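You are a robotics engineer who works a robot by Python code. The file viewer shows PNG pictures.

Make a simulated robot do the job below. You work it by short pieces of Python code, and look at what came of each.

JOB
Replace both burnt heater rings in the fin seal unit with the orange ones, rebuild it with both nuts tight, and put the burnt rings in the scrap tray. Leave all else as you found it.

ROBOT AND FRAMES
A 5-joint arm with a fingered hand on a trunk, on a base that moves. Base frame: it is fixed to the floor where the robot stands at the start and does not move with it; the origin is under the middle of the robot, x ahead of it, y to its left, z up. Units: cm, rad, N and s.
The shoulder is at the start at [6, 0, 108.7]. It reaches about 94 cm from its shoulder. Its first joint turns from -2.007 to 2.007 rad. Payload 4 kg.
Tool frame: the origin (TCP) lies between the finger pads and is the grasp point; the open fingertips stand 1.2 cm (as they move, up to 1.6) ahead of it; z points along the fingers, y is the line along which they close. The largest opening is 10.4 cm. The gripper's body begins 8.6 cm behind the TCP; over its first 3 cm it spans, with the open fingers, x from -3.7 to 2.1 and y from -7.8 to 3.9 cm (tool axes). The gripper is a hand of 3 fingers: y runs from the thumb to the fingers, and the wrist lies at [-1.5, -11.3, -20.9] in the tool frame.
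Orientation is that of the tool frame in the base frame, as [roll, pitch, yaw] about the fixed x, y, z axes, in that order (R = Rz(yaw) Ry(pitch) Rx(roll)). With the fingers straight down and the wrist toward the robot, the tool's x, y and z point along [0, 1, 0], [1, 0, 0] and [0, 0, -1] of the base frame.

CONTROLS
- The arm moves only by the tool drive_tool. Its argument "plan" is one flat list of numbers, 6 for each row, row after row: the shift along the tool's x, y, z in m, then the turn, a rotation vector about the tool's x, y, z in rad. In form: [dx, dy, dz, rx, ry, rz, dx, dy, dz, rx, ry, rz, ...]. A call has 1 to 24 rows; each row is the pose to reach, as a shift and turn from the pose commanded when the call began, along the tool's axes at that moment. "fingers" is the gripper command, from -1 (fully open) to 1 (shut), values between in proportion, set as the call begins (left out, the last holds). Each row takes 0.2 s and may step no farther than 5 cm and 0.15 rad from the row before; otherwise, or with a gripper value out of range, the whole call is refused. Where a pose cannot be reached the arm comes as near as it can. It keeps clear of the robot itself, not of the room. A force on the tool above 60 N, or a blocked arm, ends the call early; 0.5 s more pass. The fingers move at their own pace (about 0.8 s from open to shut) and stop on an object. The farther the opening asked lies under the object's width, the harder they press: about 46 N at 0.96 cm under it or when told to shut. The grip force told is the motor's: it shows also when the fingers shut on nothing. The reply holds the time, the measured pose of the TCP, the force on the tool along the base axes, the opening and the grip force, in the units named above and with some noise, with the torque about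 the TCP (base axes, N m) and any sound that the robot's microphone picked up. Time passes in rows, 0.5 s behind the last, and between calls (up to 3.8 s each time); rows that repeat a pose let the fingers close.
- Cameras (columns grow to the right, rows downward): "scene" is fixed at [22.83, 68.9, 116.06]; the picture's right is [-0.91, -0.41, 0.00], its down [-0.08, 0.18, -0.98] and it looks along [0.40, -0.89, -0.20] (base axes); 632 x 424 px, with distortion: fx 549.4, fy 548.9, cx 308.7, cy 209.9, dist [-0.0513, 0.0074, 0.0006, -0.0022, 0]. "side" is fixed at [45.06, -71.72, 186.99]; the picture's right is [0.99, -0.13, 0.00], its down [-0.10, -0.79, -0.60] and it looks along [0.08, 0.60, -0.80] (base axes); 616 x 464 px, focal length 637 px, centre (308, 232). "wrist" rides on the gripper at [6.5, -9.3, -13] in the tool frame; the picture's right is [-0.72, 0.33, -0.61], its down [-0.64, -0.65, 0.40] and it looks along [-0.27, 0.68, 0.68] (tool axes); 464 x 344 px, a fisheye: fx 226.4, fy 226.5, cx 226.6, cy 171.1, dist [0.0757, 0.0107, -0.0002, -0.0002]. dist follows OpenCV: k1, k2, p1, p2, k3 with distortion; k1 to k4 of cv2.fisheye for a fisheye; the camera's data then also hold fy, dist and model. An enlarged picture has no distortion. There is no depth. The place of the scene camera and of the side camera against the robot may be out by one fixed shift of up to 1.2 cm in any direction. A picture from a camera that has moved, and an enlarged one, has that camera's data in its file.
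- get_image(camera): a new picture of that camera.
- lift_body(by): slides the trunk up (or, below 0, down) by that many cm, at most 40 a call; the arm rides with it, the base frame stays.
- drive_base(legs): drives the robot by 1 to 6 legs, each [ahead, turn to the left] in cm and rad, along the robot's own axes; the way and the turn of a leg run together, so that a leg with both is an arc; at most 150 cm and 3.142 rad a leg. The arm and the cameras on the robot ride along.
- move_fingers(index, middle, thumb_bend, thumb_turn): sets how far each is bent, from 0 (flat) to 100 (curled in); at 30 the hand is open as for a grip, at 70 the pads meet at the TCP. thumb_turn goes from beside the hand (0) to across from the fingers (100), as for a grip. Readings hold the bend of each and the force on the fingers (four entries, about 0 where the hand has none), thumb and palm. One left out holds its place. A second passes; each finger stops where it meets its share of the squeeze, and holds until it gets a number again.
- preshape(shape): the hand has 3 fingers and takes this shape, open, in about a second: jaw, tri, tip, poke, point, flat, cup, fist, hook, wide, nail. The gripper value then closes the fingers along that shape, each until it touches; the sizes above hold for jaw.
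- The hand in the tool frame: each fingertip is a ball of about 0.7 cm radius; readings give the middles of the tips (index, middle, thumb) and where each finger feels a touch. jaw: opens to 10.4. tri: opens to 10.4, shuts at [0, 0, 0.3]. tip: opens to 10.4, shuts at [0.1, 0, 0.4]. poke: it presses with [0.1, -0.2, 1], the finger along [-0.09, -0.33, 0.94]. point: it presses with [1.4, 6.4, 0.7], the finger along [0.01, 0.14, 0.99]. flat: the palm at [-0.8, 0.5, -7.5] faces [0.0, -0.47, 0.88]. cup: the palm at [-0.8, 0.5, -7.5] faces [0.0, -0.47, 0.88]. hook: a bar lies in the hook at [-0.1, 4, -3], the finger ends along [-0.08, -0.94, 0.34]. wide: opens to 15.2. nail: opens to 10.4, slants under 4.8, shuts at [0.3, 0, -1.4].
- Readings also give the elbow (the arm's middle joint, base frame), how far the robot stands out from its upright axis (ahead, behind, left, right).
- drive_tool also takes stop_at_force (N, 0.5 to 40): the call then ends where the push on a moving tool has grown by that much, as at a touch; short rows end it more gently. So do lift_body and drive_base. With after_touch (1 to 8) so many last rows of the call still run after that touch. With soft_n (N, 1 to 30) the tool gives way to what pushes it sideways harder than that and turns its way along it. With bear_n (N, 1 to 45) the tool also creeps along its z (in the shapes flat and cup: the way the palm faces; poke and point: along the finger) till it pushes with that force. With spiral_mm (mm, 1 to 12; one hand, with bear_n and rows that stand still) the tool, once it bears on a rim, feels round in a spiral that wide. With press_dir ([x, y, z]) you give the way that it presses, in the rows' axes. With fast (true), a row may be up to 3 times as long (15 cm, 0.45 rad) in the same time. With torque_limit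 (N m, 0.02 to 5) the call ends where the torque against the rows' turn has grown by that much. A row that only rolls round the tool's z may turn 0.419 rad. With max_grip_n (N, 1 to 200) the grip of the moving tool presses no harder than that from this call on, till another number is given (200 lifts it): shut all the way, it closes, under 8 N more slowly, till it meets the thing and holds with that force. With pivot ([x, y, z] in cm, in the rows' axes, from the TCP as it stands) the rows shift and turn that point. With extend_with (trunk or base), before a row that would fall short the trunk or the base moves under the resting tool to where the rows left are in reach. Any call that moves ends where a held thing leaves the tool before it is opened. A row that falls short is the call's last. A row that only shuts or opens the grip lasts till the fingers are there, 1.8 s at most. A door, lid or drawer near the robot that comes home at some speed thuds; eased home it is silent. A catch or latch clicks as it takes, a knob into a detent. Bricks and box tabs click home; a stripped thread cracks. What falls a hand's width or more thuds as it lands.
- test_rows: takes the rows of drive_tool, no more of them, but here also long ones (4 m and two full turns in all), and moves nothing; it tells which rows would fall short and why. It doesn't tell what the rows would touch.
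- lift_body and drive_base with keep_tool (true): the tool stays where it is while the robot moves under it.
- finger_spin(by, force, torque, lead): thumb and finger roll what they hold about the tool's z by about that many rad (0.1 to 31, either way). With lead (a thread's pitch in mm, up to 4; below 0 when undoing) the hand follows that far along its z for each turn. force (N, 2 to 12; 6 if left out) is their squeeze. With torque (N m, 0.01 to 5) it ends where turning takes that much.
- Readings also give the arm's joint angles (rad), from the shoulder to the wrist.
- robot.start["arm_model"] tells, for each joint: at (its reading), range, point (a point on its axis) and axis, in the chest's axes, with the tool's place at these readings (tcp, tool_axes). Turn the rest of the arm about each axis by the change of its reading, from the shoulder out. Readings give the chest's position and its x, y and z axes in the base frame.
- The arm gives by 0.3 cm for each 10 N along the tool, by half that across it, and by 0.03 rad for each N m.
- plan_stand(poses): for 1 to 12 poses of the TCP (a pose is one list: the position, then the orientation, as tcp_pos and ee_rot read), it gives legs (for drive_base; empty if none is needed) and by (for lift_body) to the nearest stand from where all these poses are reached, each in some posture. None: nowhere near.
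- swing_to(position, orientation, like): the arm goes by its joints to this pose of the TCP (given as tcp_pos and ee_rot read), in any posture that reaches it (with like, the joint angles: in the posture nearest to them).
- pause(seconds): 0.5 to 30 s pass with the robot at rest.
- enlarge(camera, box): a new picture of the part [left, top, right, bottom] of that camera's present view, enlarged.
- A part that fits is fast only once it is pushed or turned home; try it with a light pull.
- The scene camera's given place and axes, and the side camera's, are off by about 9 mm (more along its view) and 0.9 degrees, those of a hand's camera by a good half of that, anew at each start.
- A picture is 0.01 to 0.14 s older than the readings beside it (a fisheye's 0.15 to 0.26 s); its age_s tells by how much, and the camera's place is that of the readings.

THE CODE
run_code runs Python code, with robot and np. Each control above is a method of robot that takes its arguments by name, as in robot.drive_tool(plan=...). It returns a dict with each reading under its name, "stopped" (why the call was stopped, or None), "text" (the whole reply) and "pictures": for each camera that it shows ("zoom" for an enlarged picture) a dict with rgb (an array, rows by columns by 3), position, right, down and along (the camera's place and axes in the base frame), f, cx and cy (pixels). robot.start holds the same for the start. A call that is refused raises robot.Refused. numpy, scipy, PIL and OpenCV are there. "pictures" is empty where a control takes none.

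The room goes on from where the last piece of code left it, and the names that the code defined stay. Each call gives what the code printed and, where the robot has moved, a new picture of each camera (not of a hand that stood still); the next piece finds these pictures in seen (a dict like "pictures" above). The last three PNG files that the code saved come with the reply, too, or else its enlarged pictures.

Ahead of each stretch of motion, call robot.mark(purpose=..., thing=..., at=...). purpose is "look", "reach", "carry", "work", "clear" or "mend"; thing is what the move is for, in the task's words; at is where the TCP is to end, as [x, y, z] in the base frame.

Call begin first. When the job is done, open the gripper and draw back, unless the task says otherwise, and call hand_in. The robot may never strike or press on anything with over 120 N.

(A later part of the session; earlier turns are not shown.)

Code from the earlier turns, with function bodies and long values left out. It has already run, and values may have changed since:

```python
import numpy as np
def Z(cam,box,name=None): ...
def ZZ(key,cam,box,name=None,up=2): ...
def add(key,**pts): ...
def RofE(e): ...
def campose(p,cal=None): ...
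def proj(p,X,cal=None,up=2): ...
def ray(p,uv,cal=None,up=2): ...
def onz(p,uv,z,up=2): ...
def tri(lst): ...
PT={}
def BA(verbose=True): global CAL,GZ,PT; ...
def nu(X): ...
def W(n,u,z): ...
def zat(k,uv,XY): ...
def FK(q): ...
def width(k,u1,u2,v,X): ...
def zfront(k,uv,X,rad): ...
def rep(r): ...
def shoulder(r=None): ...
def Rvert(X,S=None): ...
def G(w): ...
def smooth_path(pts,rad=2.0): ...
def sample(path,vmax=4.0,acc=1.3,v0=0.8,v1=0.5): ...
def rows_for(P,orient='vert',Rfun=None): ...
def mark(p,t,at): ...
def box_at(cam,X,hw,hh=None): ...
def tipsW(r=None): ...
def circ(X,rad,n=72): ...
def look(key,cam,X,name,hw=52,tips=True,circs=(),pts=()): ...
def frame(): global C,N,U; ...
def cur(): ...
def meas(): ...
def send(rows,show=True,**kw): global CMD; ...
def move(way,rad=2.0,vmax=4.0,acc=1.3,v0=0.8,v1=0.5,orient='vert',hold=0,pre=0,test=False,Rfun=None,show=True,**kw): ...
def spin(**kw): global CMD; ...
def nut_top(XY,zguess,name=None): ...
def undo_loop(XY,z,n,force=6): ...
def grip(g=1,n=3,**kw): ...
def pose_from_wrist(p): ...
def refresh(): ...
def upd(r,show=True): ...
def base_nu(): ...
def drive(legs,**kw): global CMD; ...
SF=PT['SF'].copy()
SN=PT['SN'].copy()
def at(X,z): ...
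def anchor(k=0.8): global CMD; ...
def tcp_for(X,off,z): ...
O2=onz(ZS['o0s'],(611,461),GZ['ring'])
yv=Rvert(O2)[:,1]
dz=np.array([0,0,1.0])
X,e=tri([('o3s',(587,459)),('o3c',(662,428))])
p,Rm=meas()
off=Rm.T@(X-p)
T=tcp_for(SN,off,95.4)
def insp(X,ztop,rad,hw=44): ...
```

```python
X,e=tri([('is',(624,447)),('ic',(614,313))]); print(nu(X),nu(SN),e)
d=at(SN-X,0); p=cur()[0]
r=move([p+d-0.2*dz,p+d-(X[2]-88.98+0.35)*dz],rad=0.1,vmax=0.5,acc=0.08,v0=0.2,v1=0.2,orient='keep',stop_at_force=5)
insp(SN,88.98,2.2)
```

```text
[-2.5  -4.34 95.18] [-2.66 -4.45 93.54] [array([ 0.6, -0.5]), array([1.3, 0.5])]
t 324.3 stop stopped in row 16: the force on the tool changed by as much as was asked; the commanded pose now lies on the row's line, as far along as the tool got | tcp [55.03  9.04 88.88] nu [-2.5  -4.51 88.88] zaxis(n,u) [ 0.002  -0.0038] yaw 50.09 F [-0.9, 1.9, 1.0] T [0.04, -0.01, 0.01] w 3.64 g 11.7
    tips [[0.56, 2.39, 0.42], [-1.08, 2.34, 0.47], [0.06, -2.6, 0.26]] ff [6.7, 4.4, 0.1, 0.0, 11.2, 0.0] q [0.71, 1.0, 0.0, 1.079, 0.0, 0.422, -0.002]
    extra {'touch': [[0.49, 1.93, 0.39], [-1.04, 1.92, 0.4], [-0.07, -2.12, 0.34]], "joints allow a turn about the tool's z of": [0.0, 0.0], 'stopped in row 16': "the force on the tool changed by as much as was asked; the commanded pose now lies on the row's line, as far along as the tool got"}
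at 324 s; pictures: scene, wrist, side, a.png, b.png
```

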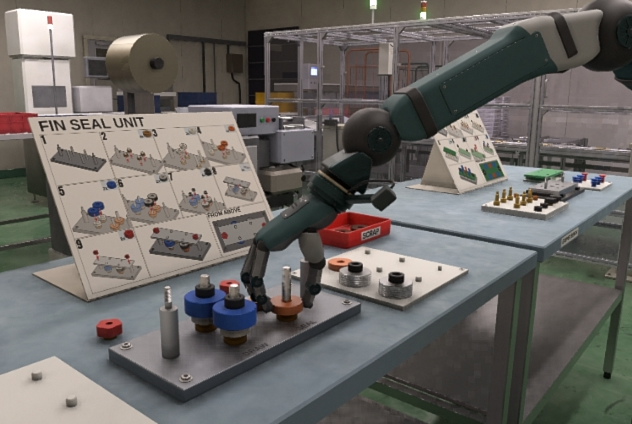

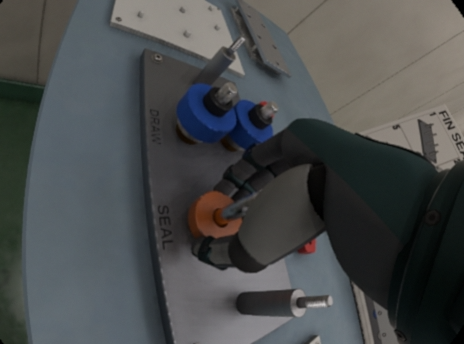

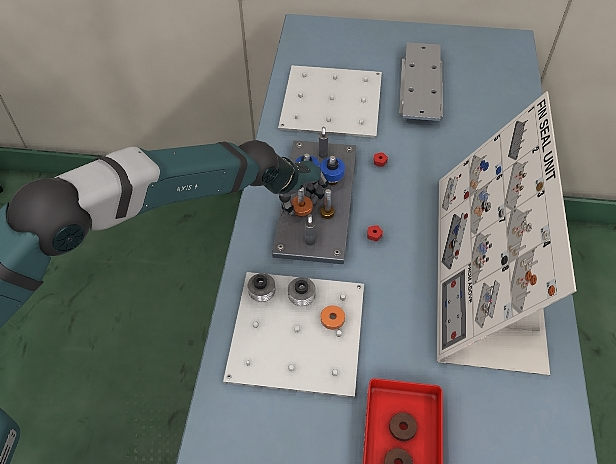

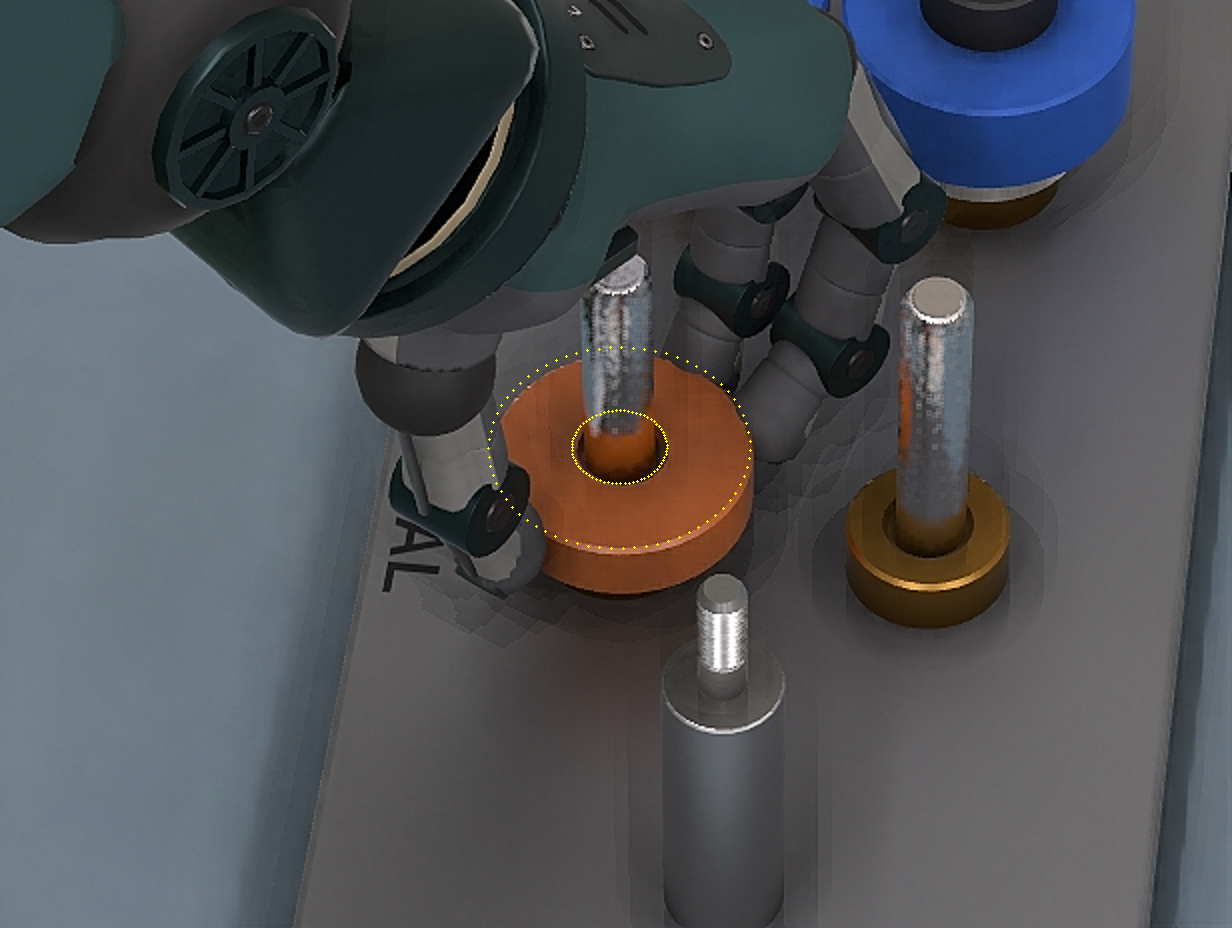

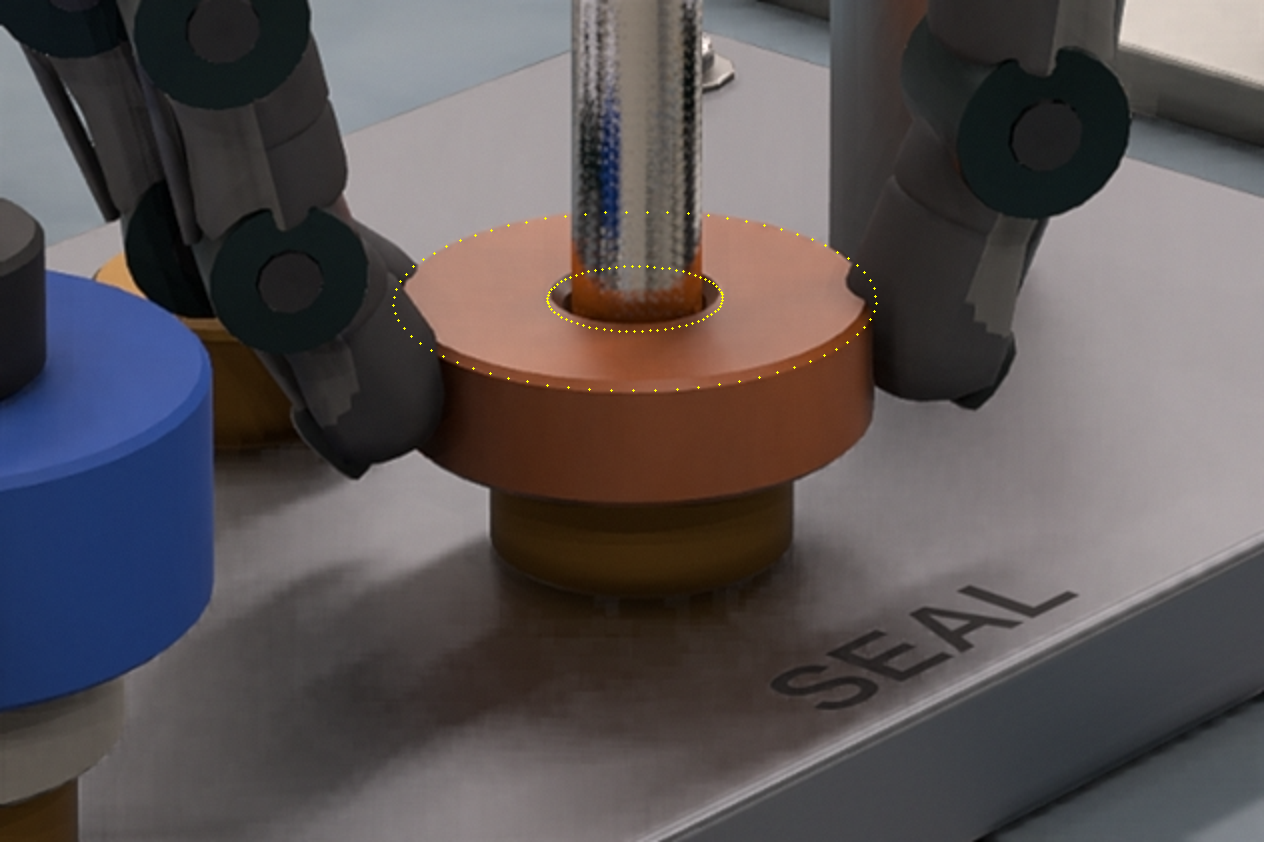

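```python
O1=PT['O1']
mark('clear','orange ring',cur()[0]+[0,0,9])
r=grip(G(5.5),1)
mark('reach','second orange ring',at(O1,87.0))
r=move([at(cur()[0],98.8),at(O1,97),at(O1,88.4)],rad=[3.5,5],v1=0.4)
anchor(0.5)
r=move([at(O1,87.9),at(O1,86.75)],rad=0.3,vmax=0.35,v0=0.35,v1=0.2,stop_at_force=2.0)
print(r.get('touch'))
look('o2s','side',O1,'a.png'); look('o2c','scene',O1,'b.png',hw=40);
```

```text
t 325.5 stop None | tcp [55.07  8.94 88.91] nu [-2.43 -4.6  88.91] zaxis(n,u) [ 0.0008 -0.0053] yaw 50.09 F [-0.4, -0.9, 0.9] T [-0.01, -0.01, -0.01] w 5.43 g 0.0
    tips [[0.63, 3.43, 0.44], [-1.09, 3.39, 0.35], [-0.02, -3.58, 0.35]] ff [0.0, 0.0, 0.1, 0.0, 0.0, 0.0] q [0.712, 1.0, 0.0, 1.08, 0.0, 0.421, -0.003]
    extra {'mean force': [-0.19, 0.41, 0.64], "joints allow a turn about the tool's z of": [0.0, 0.0]}
    meas-cmd (n,u,z) [ 0.06 -0.09  0.03] rot [ 0.002 -0.     0.   ]
t 328.6 stop None | tcp [ 57.06 -15.92  88.67] nu [  6.   -28.07  88.67] zaxis(n,u) [-0.0005 -0.0003] yaw 30.61 F [-0.1, 0.6, 0.2] T [0.02, -0.04, 0.03] w 5.44 g 0.1
    tips [[0.63, 3.43, 0.44], [-1.09, 3.39, 0.35], [-0.02, -3.58, 0.35]] ff [0.1, 0.0, 0.1, 0.1, 0.0, 0.0] q [1.047, 0.738, 0.0, 1.592, 0.0, 0.166, 0.002]
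    extra {"joints allow a turn about the tool's z of": [0.0, 0.0]}
    meas-cmd (n,u,z) [-0.04 -0.02  0.27] rot [0.0006 0.     0.0016]
t 330.5 stop stopped in row 6: the force on the tool changed by as much as was asked; the commanded pose now lies on the row's line, as far along as the tool got | tcp [ 57.16 -15.89  86.96] nu [  6.09 -28.01  86.96] zaxis(n,u) [-0.0005 -0.0003] yaw 30.61 F [-1.3, -0.5, 0.4] T [0.04, -0.02, 0.01] w 5.42 g 0.2
    tips [[0.63, 3.43, 0.44], [-1.09, 3.39, 0.35], [-0.02, -3.58, 0.35]] ff [0.3, 0.5, 0.1, 0.1, 0.0, 0.0] q [1.047, 0.77, 0.0, 1.592, 0.0, 0.134, 0.002]
    extra {'touch': [None, [-0.67, 3.27, 1.17], None], "joints allow a turn about the tool's z of": [0.0, 0.0], 'stopped in row 6': "the force on the tool changed by as much as was asked; the commanded pose now lies on the row's line, as far along as the tool got"}
[None, [-0.67, 3.27, 1.17], None]
o2s tip [802. 366.] o2s tip [850. 454.] o2s tip [401. 560.] 
o2c tip [304. 462.] o2c tip [329. 408.] o2c tip [949. 473.]
at 330 s; pictures: scene, wrist, side, a.png, b.png
```

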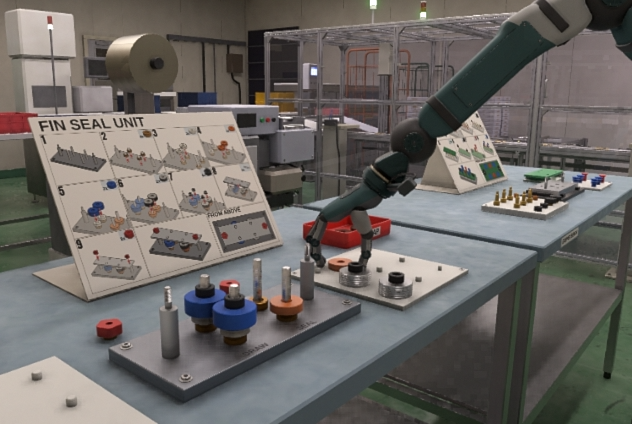

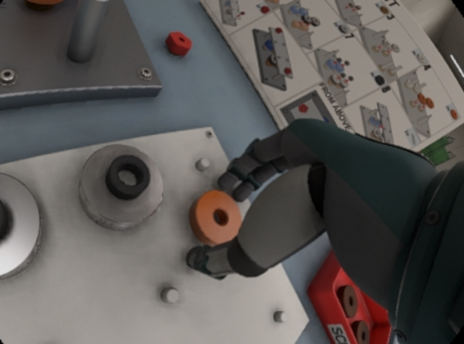

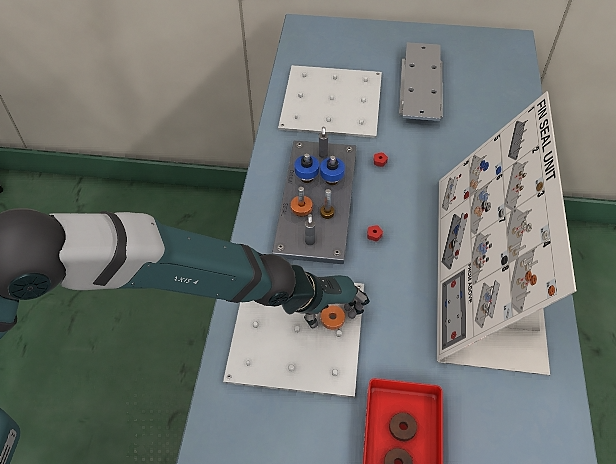

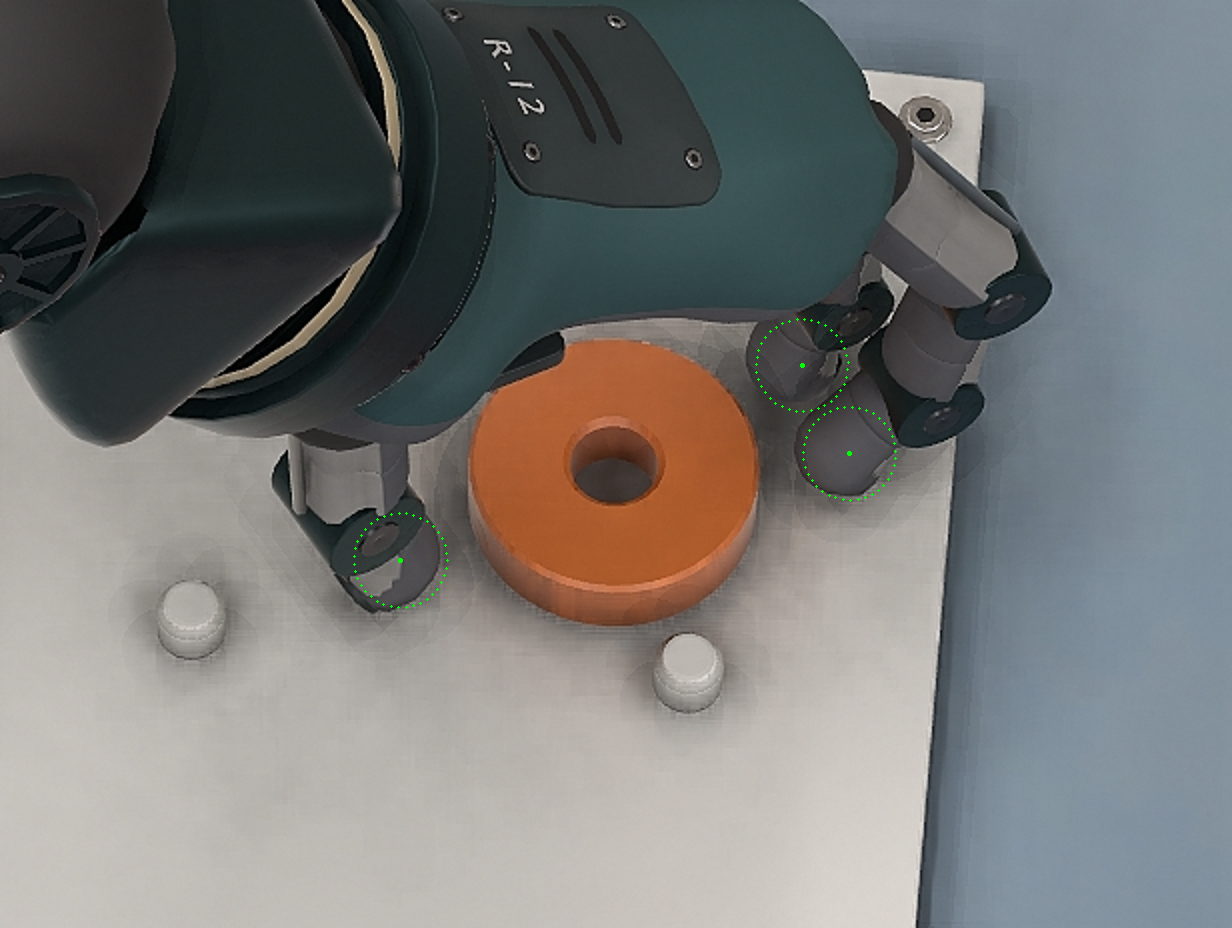

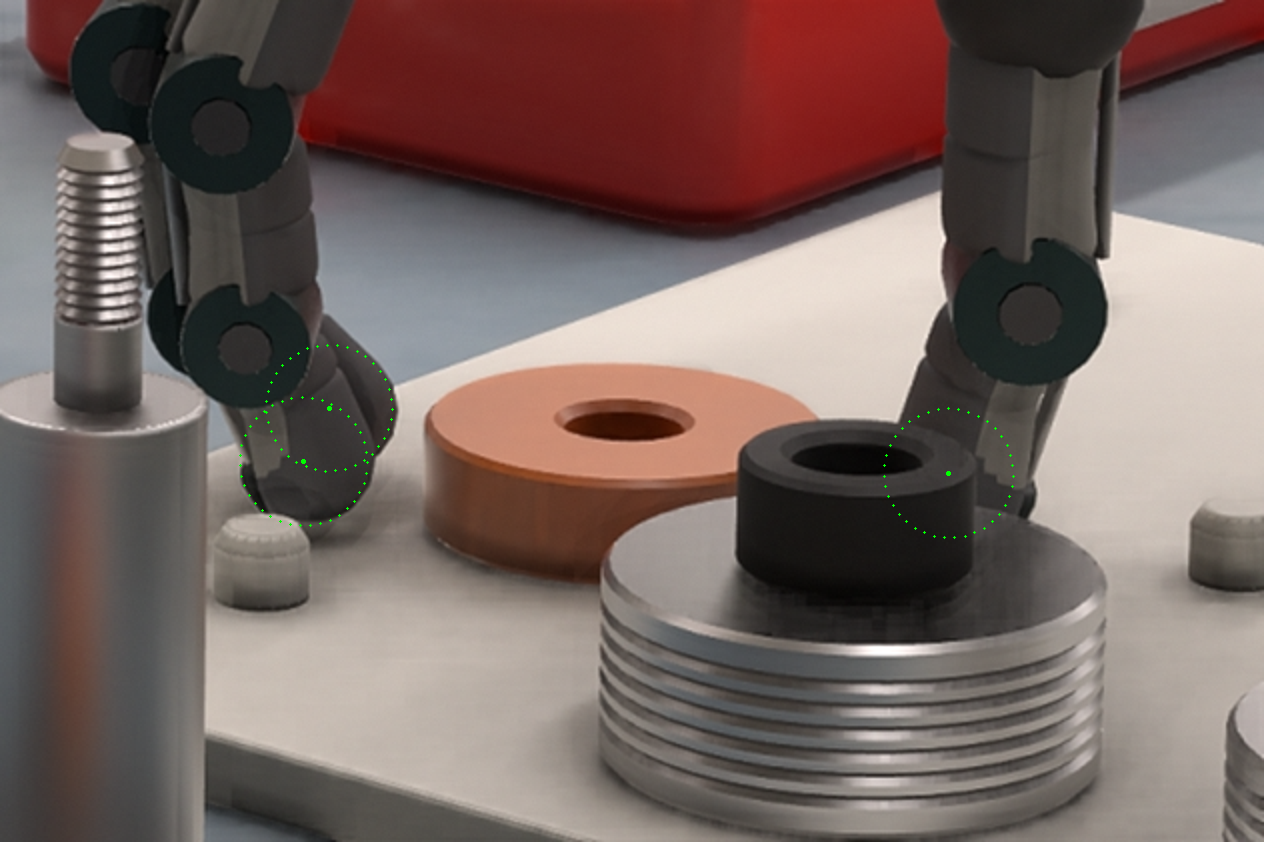

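```python
r=grip(1,2,max_grip_n=12)
tp=np.array(r['fingertips']); off=np.array([-0.05,(tp[:2,1].mean()+tp[2,1])/2+0.05,0]); print(off)
T=tcp_for(SF,off,95.5)
mark('carry','second orange ring',at(T,88.95))
if r['gripper_width']>3:
    r=move([at(cur()[0],97.8),at(T,98),T],rad=[5,2.2],v0=0.3,v1=0.3,acc=0.9)
insp(SF,95.4,2.2)
```

```text
t 331.6 stop None | tcp [ 57.14 -15.89  87.  ] nu [  6.07 -28.02  87.  ] zaxis(n,u) [-0.0005 -0.0003] yaw 30.61 F [-1.3, 0.9, 1.8] T [0.01, -0.04, -0.03] w 3.68 g 12.2
    tips [[0.55, 2.51, 0.38], [-1.15, 2.44, 0.44], [-0.01, -2.79, 0.32]] ff [3.0, 1.1, 0.0, 0.1, 3.9, 0.0] q [1.047, 0.768, 0.0, 1.592, 0.0, 0.134, 0.002]
    extra {'mean force': [0.32, -0.23, 1.07], 'touch': [[0.63, 2.2, 0.68], [-0.83, 2.07, 0.45], [0.11, -2.41, 0.45]], "joints allow a turn about the tool's z of": [0.0, 0.0]}
    meas-cmd (n,u,z) [-0.02 -0.01  0.04] rot [0. 0. 0.]
[-0.05   -0.1075  0.    ]
t 334.6 stop None | tcp [59.95  7.73 95.5 ] nu [ 2.6  -4.49 95.5 ] zaxis(n,u) [-0.0003 -0.0018] yaw 47.40 F [-0.3, -0.4, -0.7] T [-0.01, -0.03, -0.01] w 3.41 g 11.4
    tips [[0.73, 2.47, 0.43], [-1.13, 2.34, 0.36], [0.06, -2.61, 0.23]] ff [7.5, 5.3, 0.0, 0.0, 12.2, 0.1] q [0.761, 1.056, 0.0, 0.78, 0.0, 0.66, -0.003]
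    extra {'touch': [[0.52, 2.1, 0.42], [-0.93, 2.03, 0.43], [0.14, -2.09, 0.31]], "joints allow a turn about the tool's z of": [0.0, 0.0]}
    meas-cmd (n,u,z) [-0.08 -0.14  0.  ] rot [ 0.0016 -0.001  -0.0037]
at 335 s; pictures: scene, wrist, side, a.png, b.png
```

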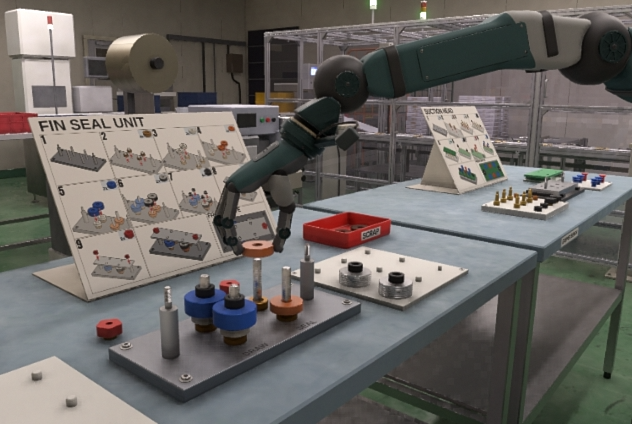

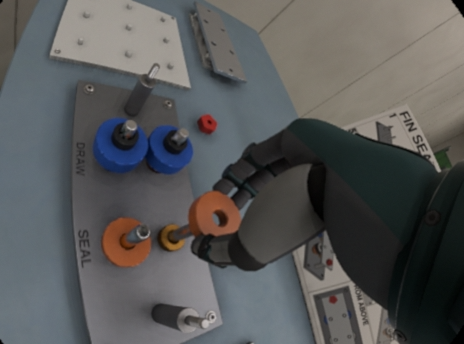

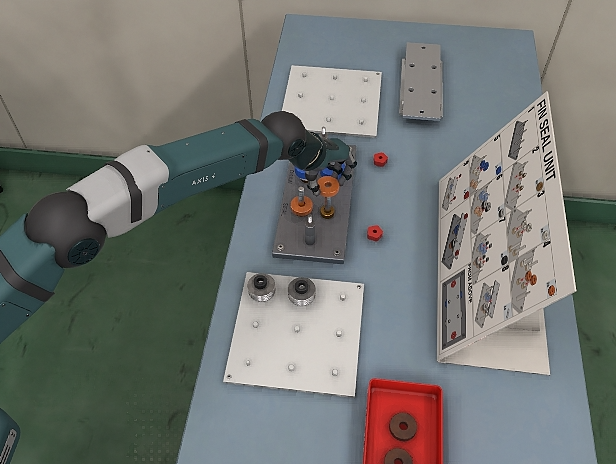

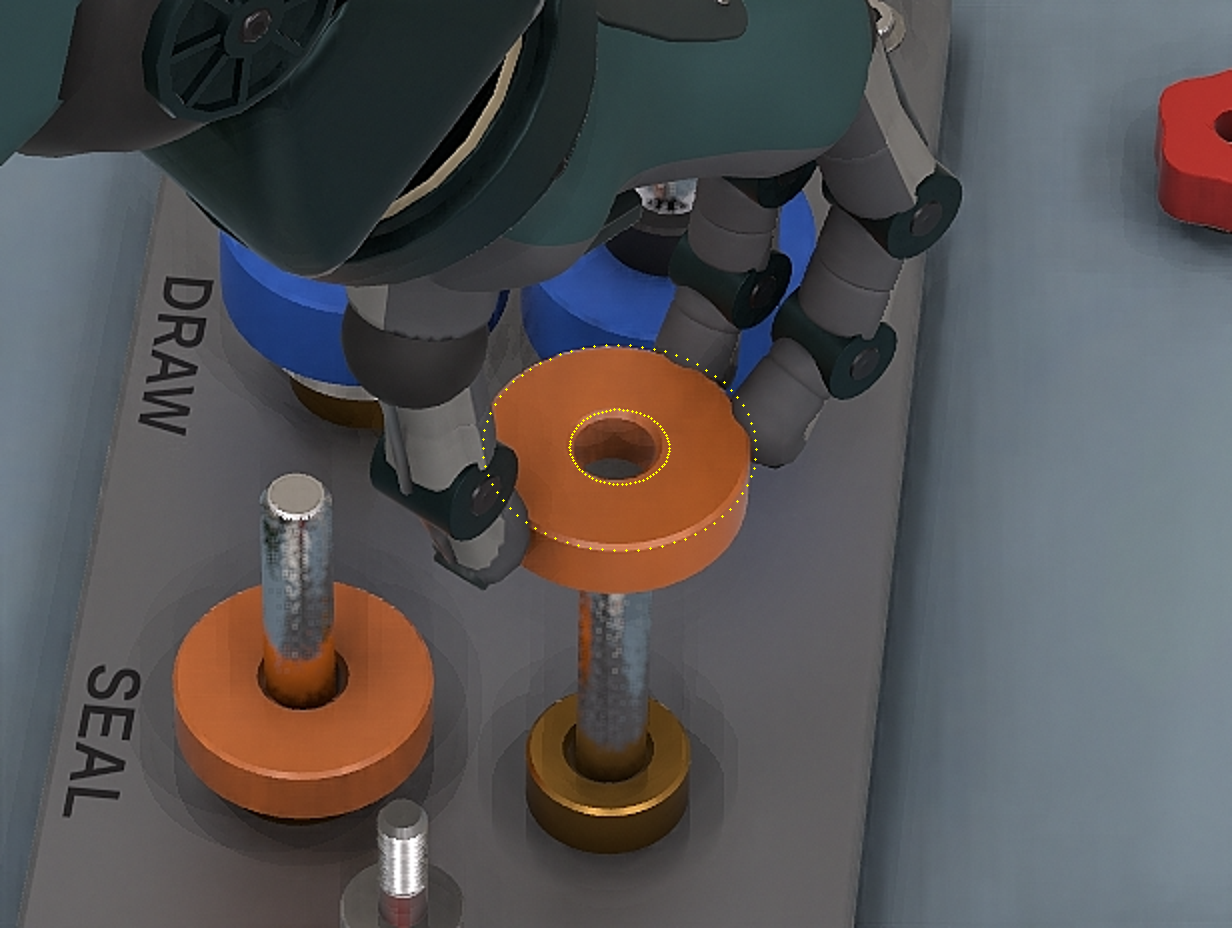

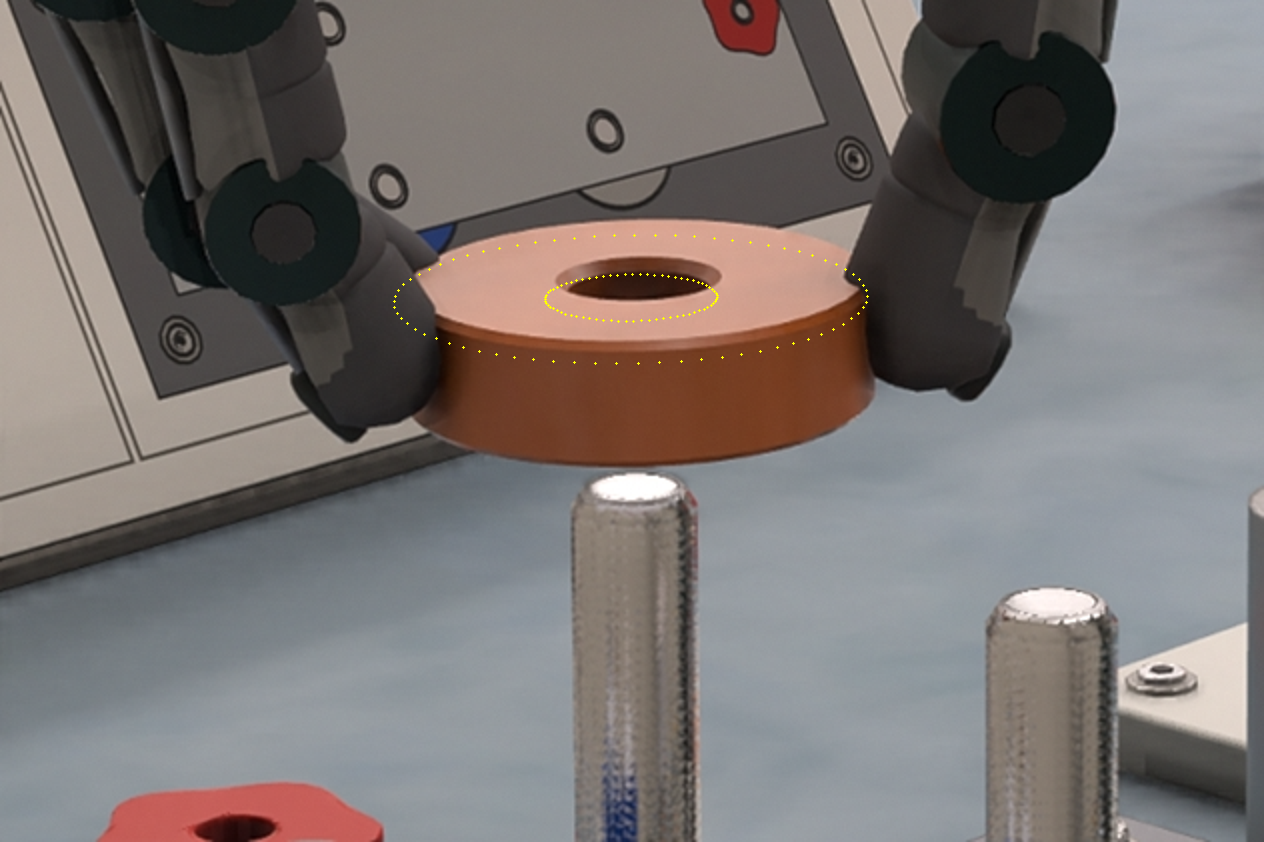

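```python
X,e=tri([('is',(615,446)),('ic',(639,278))]); print(nu(X),nu(SF),e)
d=at(SF-X,0); p=cur()[0]
r=move([p+d-0.3*dz,p+d-(X[2]-88.98+0.35)*dz],rad=0.1,vmax=0.5,acc=0.08,v0=0.25,v1=0.2,orient='keep',stop_at_force=5)
insp(SF,88.98,2.2)
look('ws','side',(PT['R20']+PT['R21'])/2+dz*2,'c.png',hw=45,tips=False); ZZ('wc','scene',box_at('scene',(PT['R20']+PT['R21'])/2+dz*1.5,48));
```

```text
[ 2.59 -4.56 95.56] [ 2.64 -4.46 93.54] [array([ 1.5, -1.3]), array([3.1, 1.5])]
t 336.1 stop stopped in row 5: the force on the tool changed by as much as was asked; the commanded pose now lies on the row's line, as far along as the tool got | tcp [60.08  7.97 94.47] nu [ 2.66 -4.22 94.47] zaxis(n,u) [-0.0032 -0.002 ] yaw 47.40 F [-2.3, -4.3, -1.2] T [-0.06, 0.03, 0.0] w 3.46 g 12.3
    tips [[0.75, 2.33, 0.42], [-1.11, 2.33, 0.35], [-0.04, -2.76, 0.31]] ff [5.9, 4.7, 0.0, 0.1, 13.3, 0.0] q [0.759, 1.087, 0.0, 0.752, 0.0, 0.66, -0.002]
    extra {'touch': [[0.47, 1.87, 0.37], [-0.91, 1.93, 0.36], [-0.01, -2.28, 0.23]], "joints allow a turn about the tool's z of": [0.0, 0.0], 'stopped in row 5': "the force on the tool changed by as much as was asked; the commanded pose now lies on the row's line, as far along as the tool got"}
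at 336 s; pictures: scene, wrist, side, a.png, b.png, c.png
```

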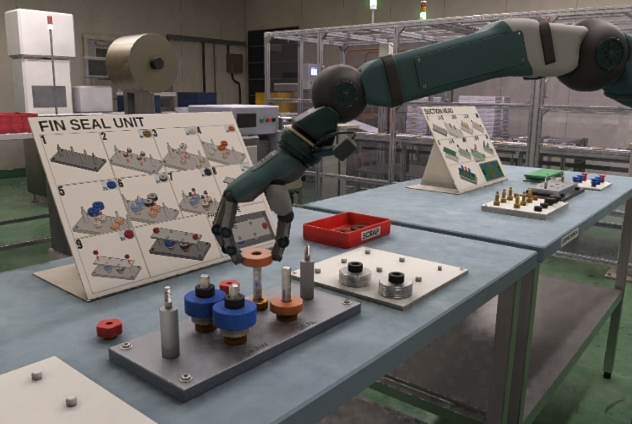

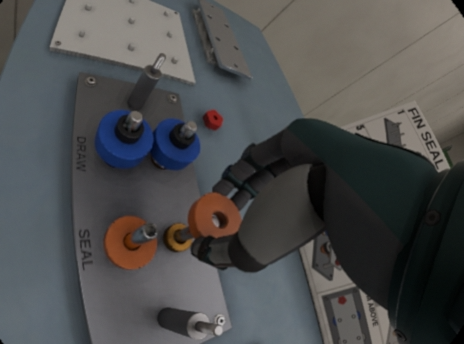

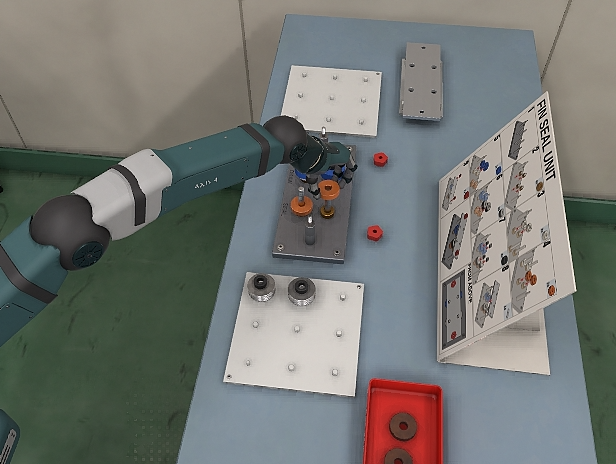

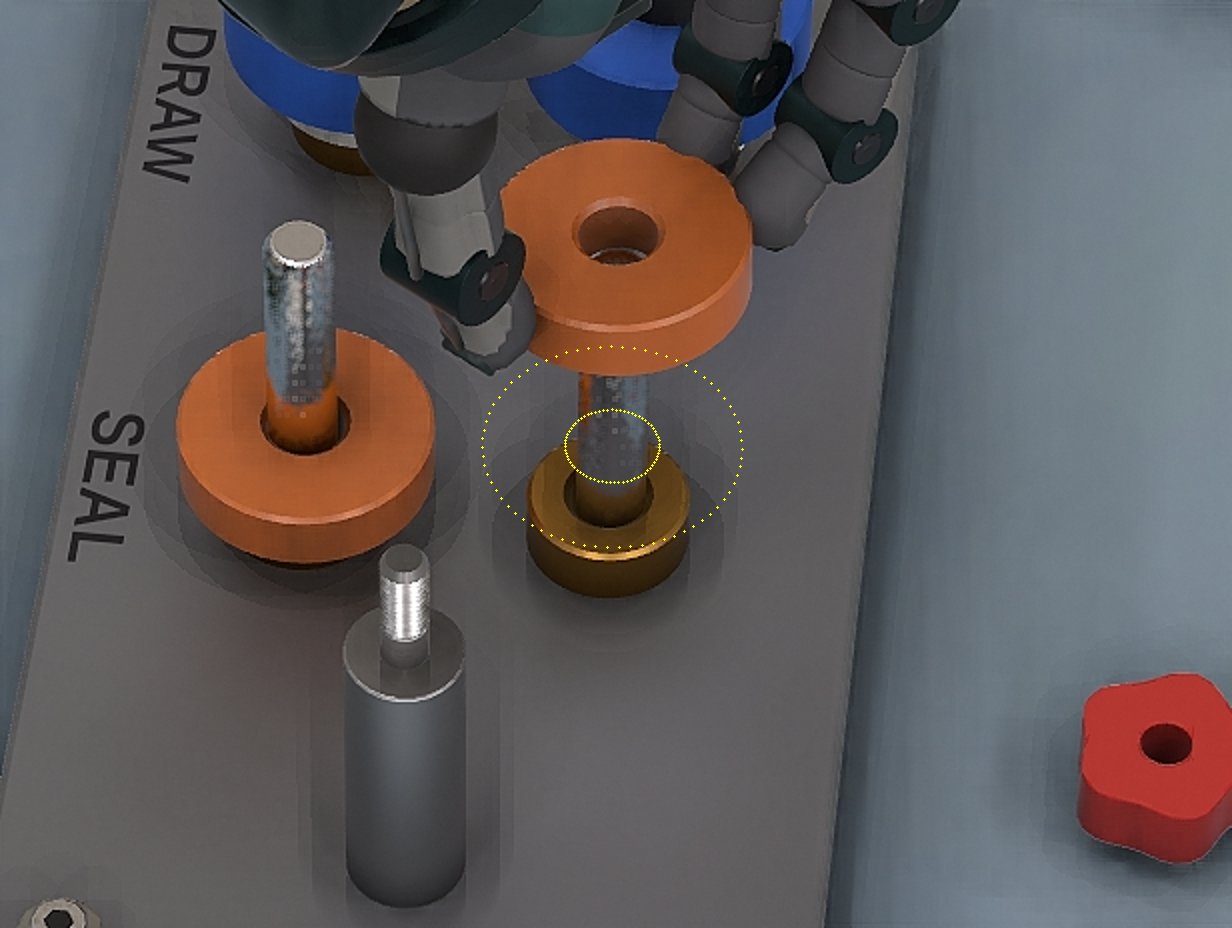

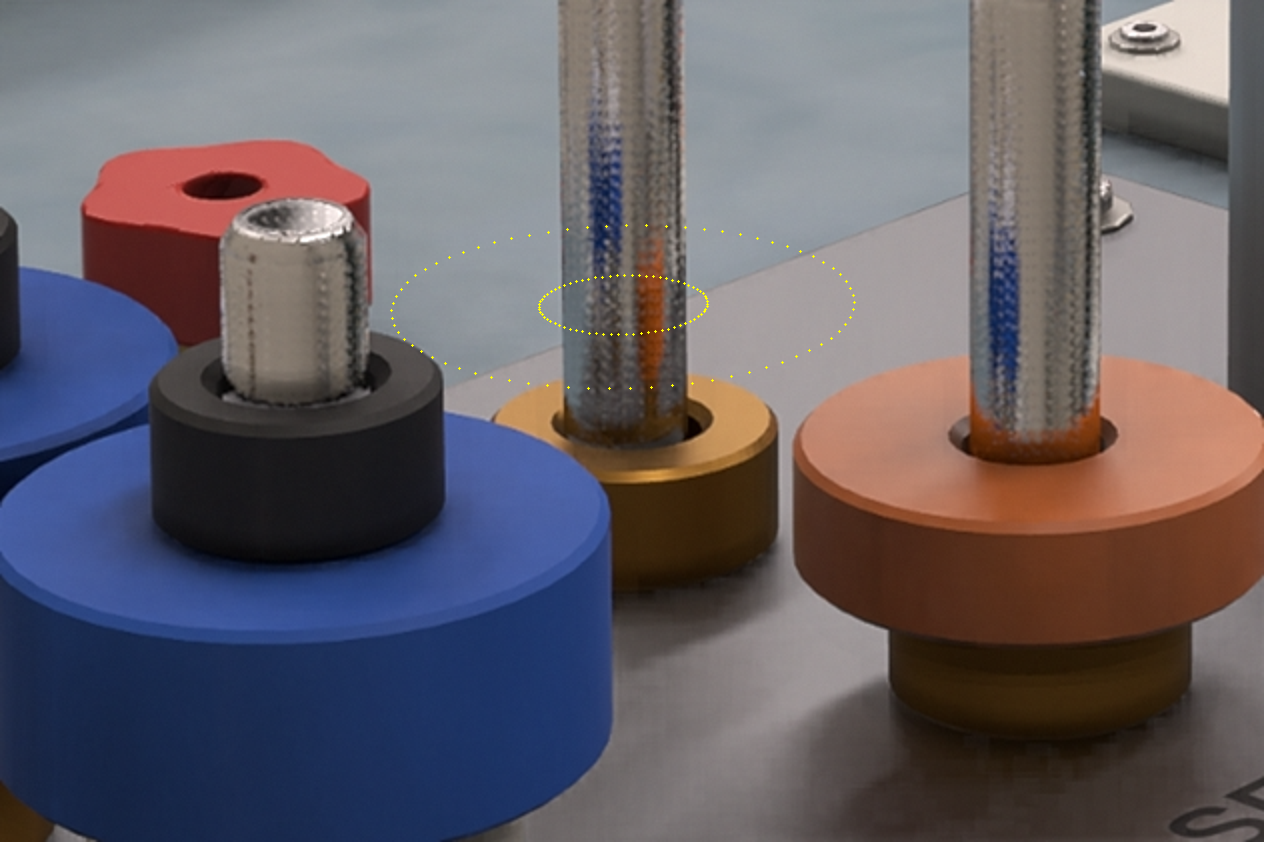

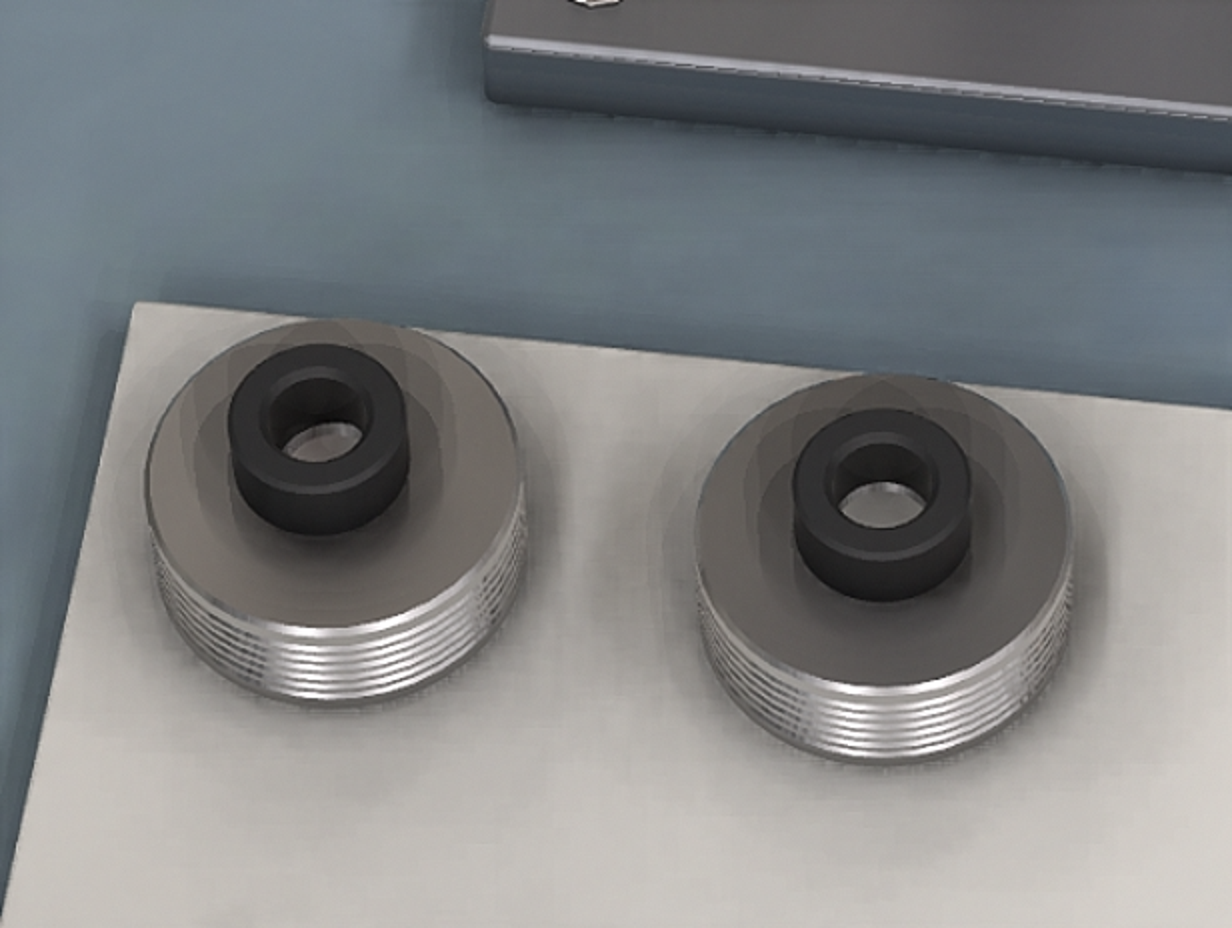

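```python
f=np.array([-2.3,-4.3,0]); d=0.2*f/np.linalg.norm(f); p=cur()[0]
r=move([p+d-0.3*dz,at(p+d,88.6)],rad=0.1,vmax=0.5,acc=0.08,v0=0.25,v1=0.2,orient='keep',stop_at_force=7)
insp(SF,88.98,2.2)
```

```text
t 339.2 stop None | tcp [59.94  7.77 88.95] nu [ 2.58 -4.45 88.95] zaxis(n,u) [0.0018 0.0005] yaw 47.40 F [0.9, -0.8, 3.5] T [0.0, -0.08, -0.04] w 3.48 g 12.4
    tips [[0.72, 2.37, 0.36], [-1.09, 2.36, 0.34], [0.19, -2.68, 0.27]] ff [7.2, 5.7, 0.1, 0.1, 12.1, 0.0] q [0.759, 1.136, 0.0, 0.817, 0.0, 0.543, -0.002]
    extra {'touch': [[0.56, 1.97, 0.4], [-0.92, 2.0, 0.46], [0.08, -2.16, 0.3]], "joints allow a turn about the tool's z of": [0.0, 0.0]}
    meas-cmd (n,u,z) [-0.04 -0.03  0.35] rot [-0.0052 -0.002  -0.0013]
at 339 s; pictures: scene, wrist, side, a.png, b.png
```

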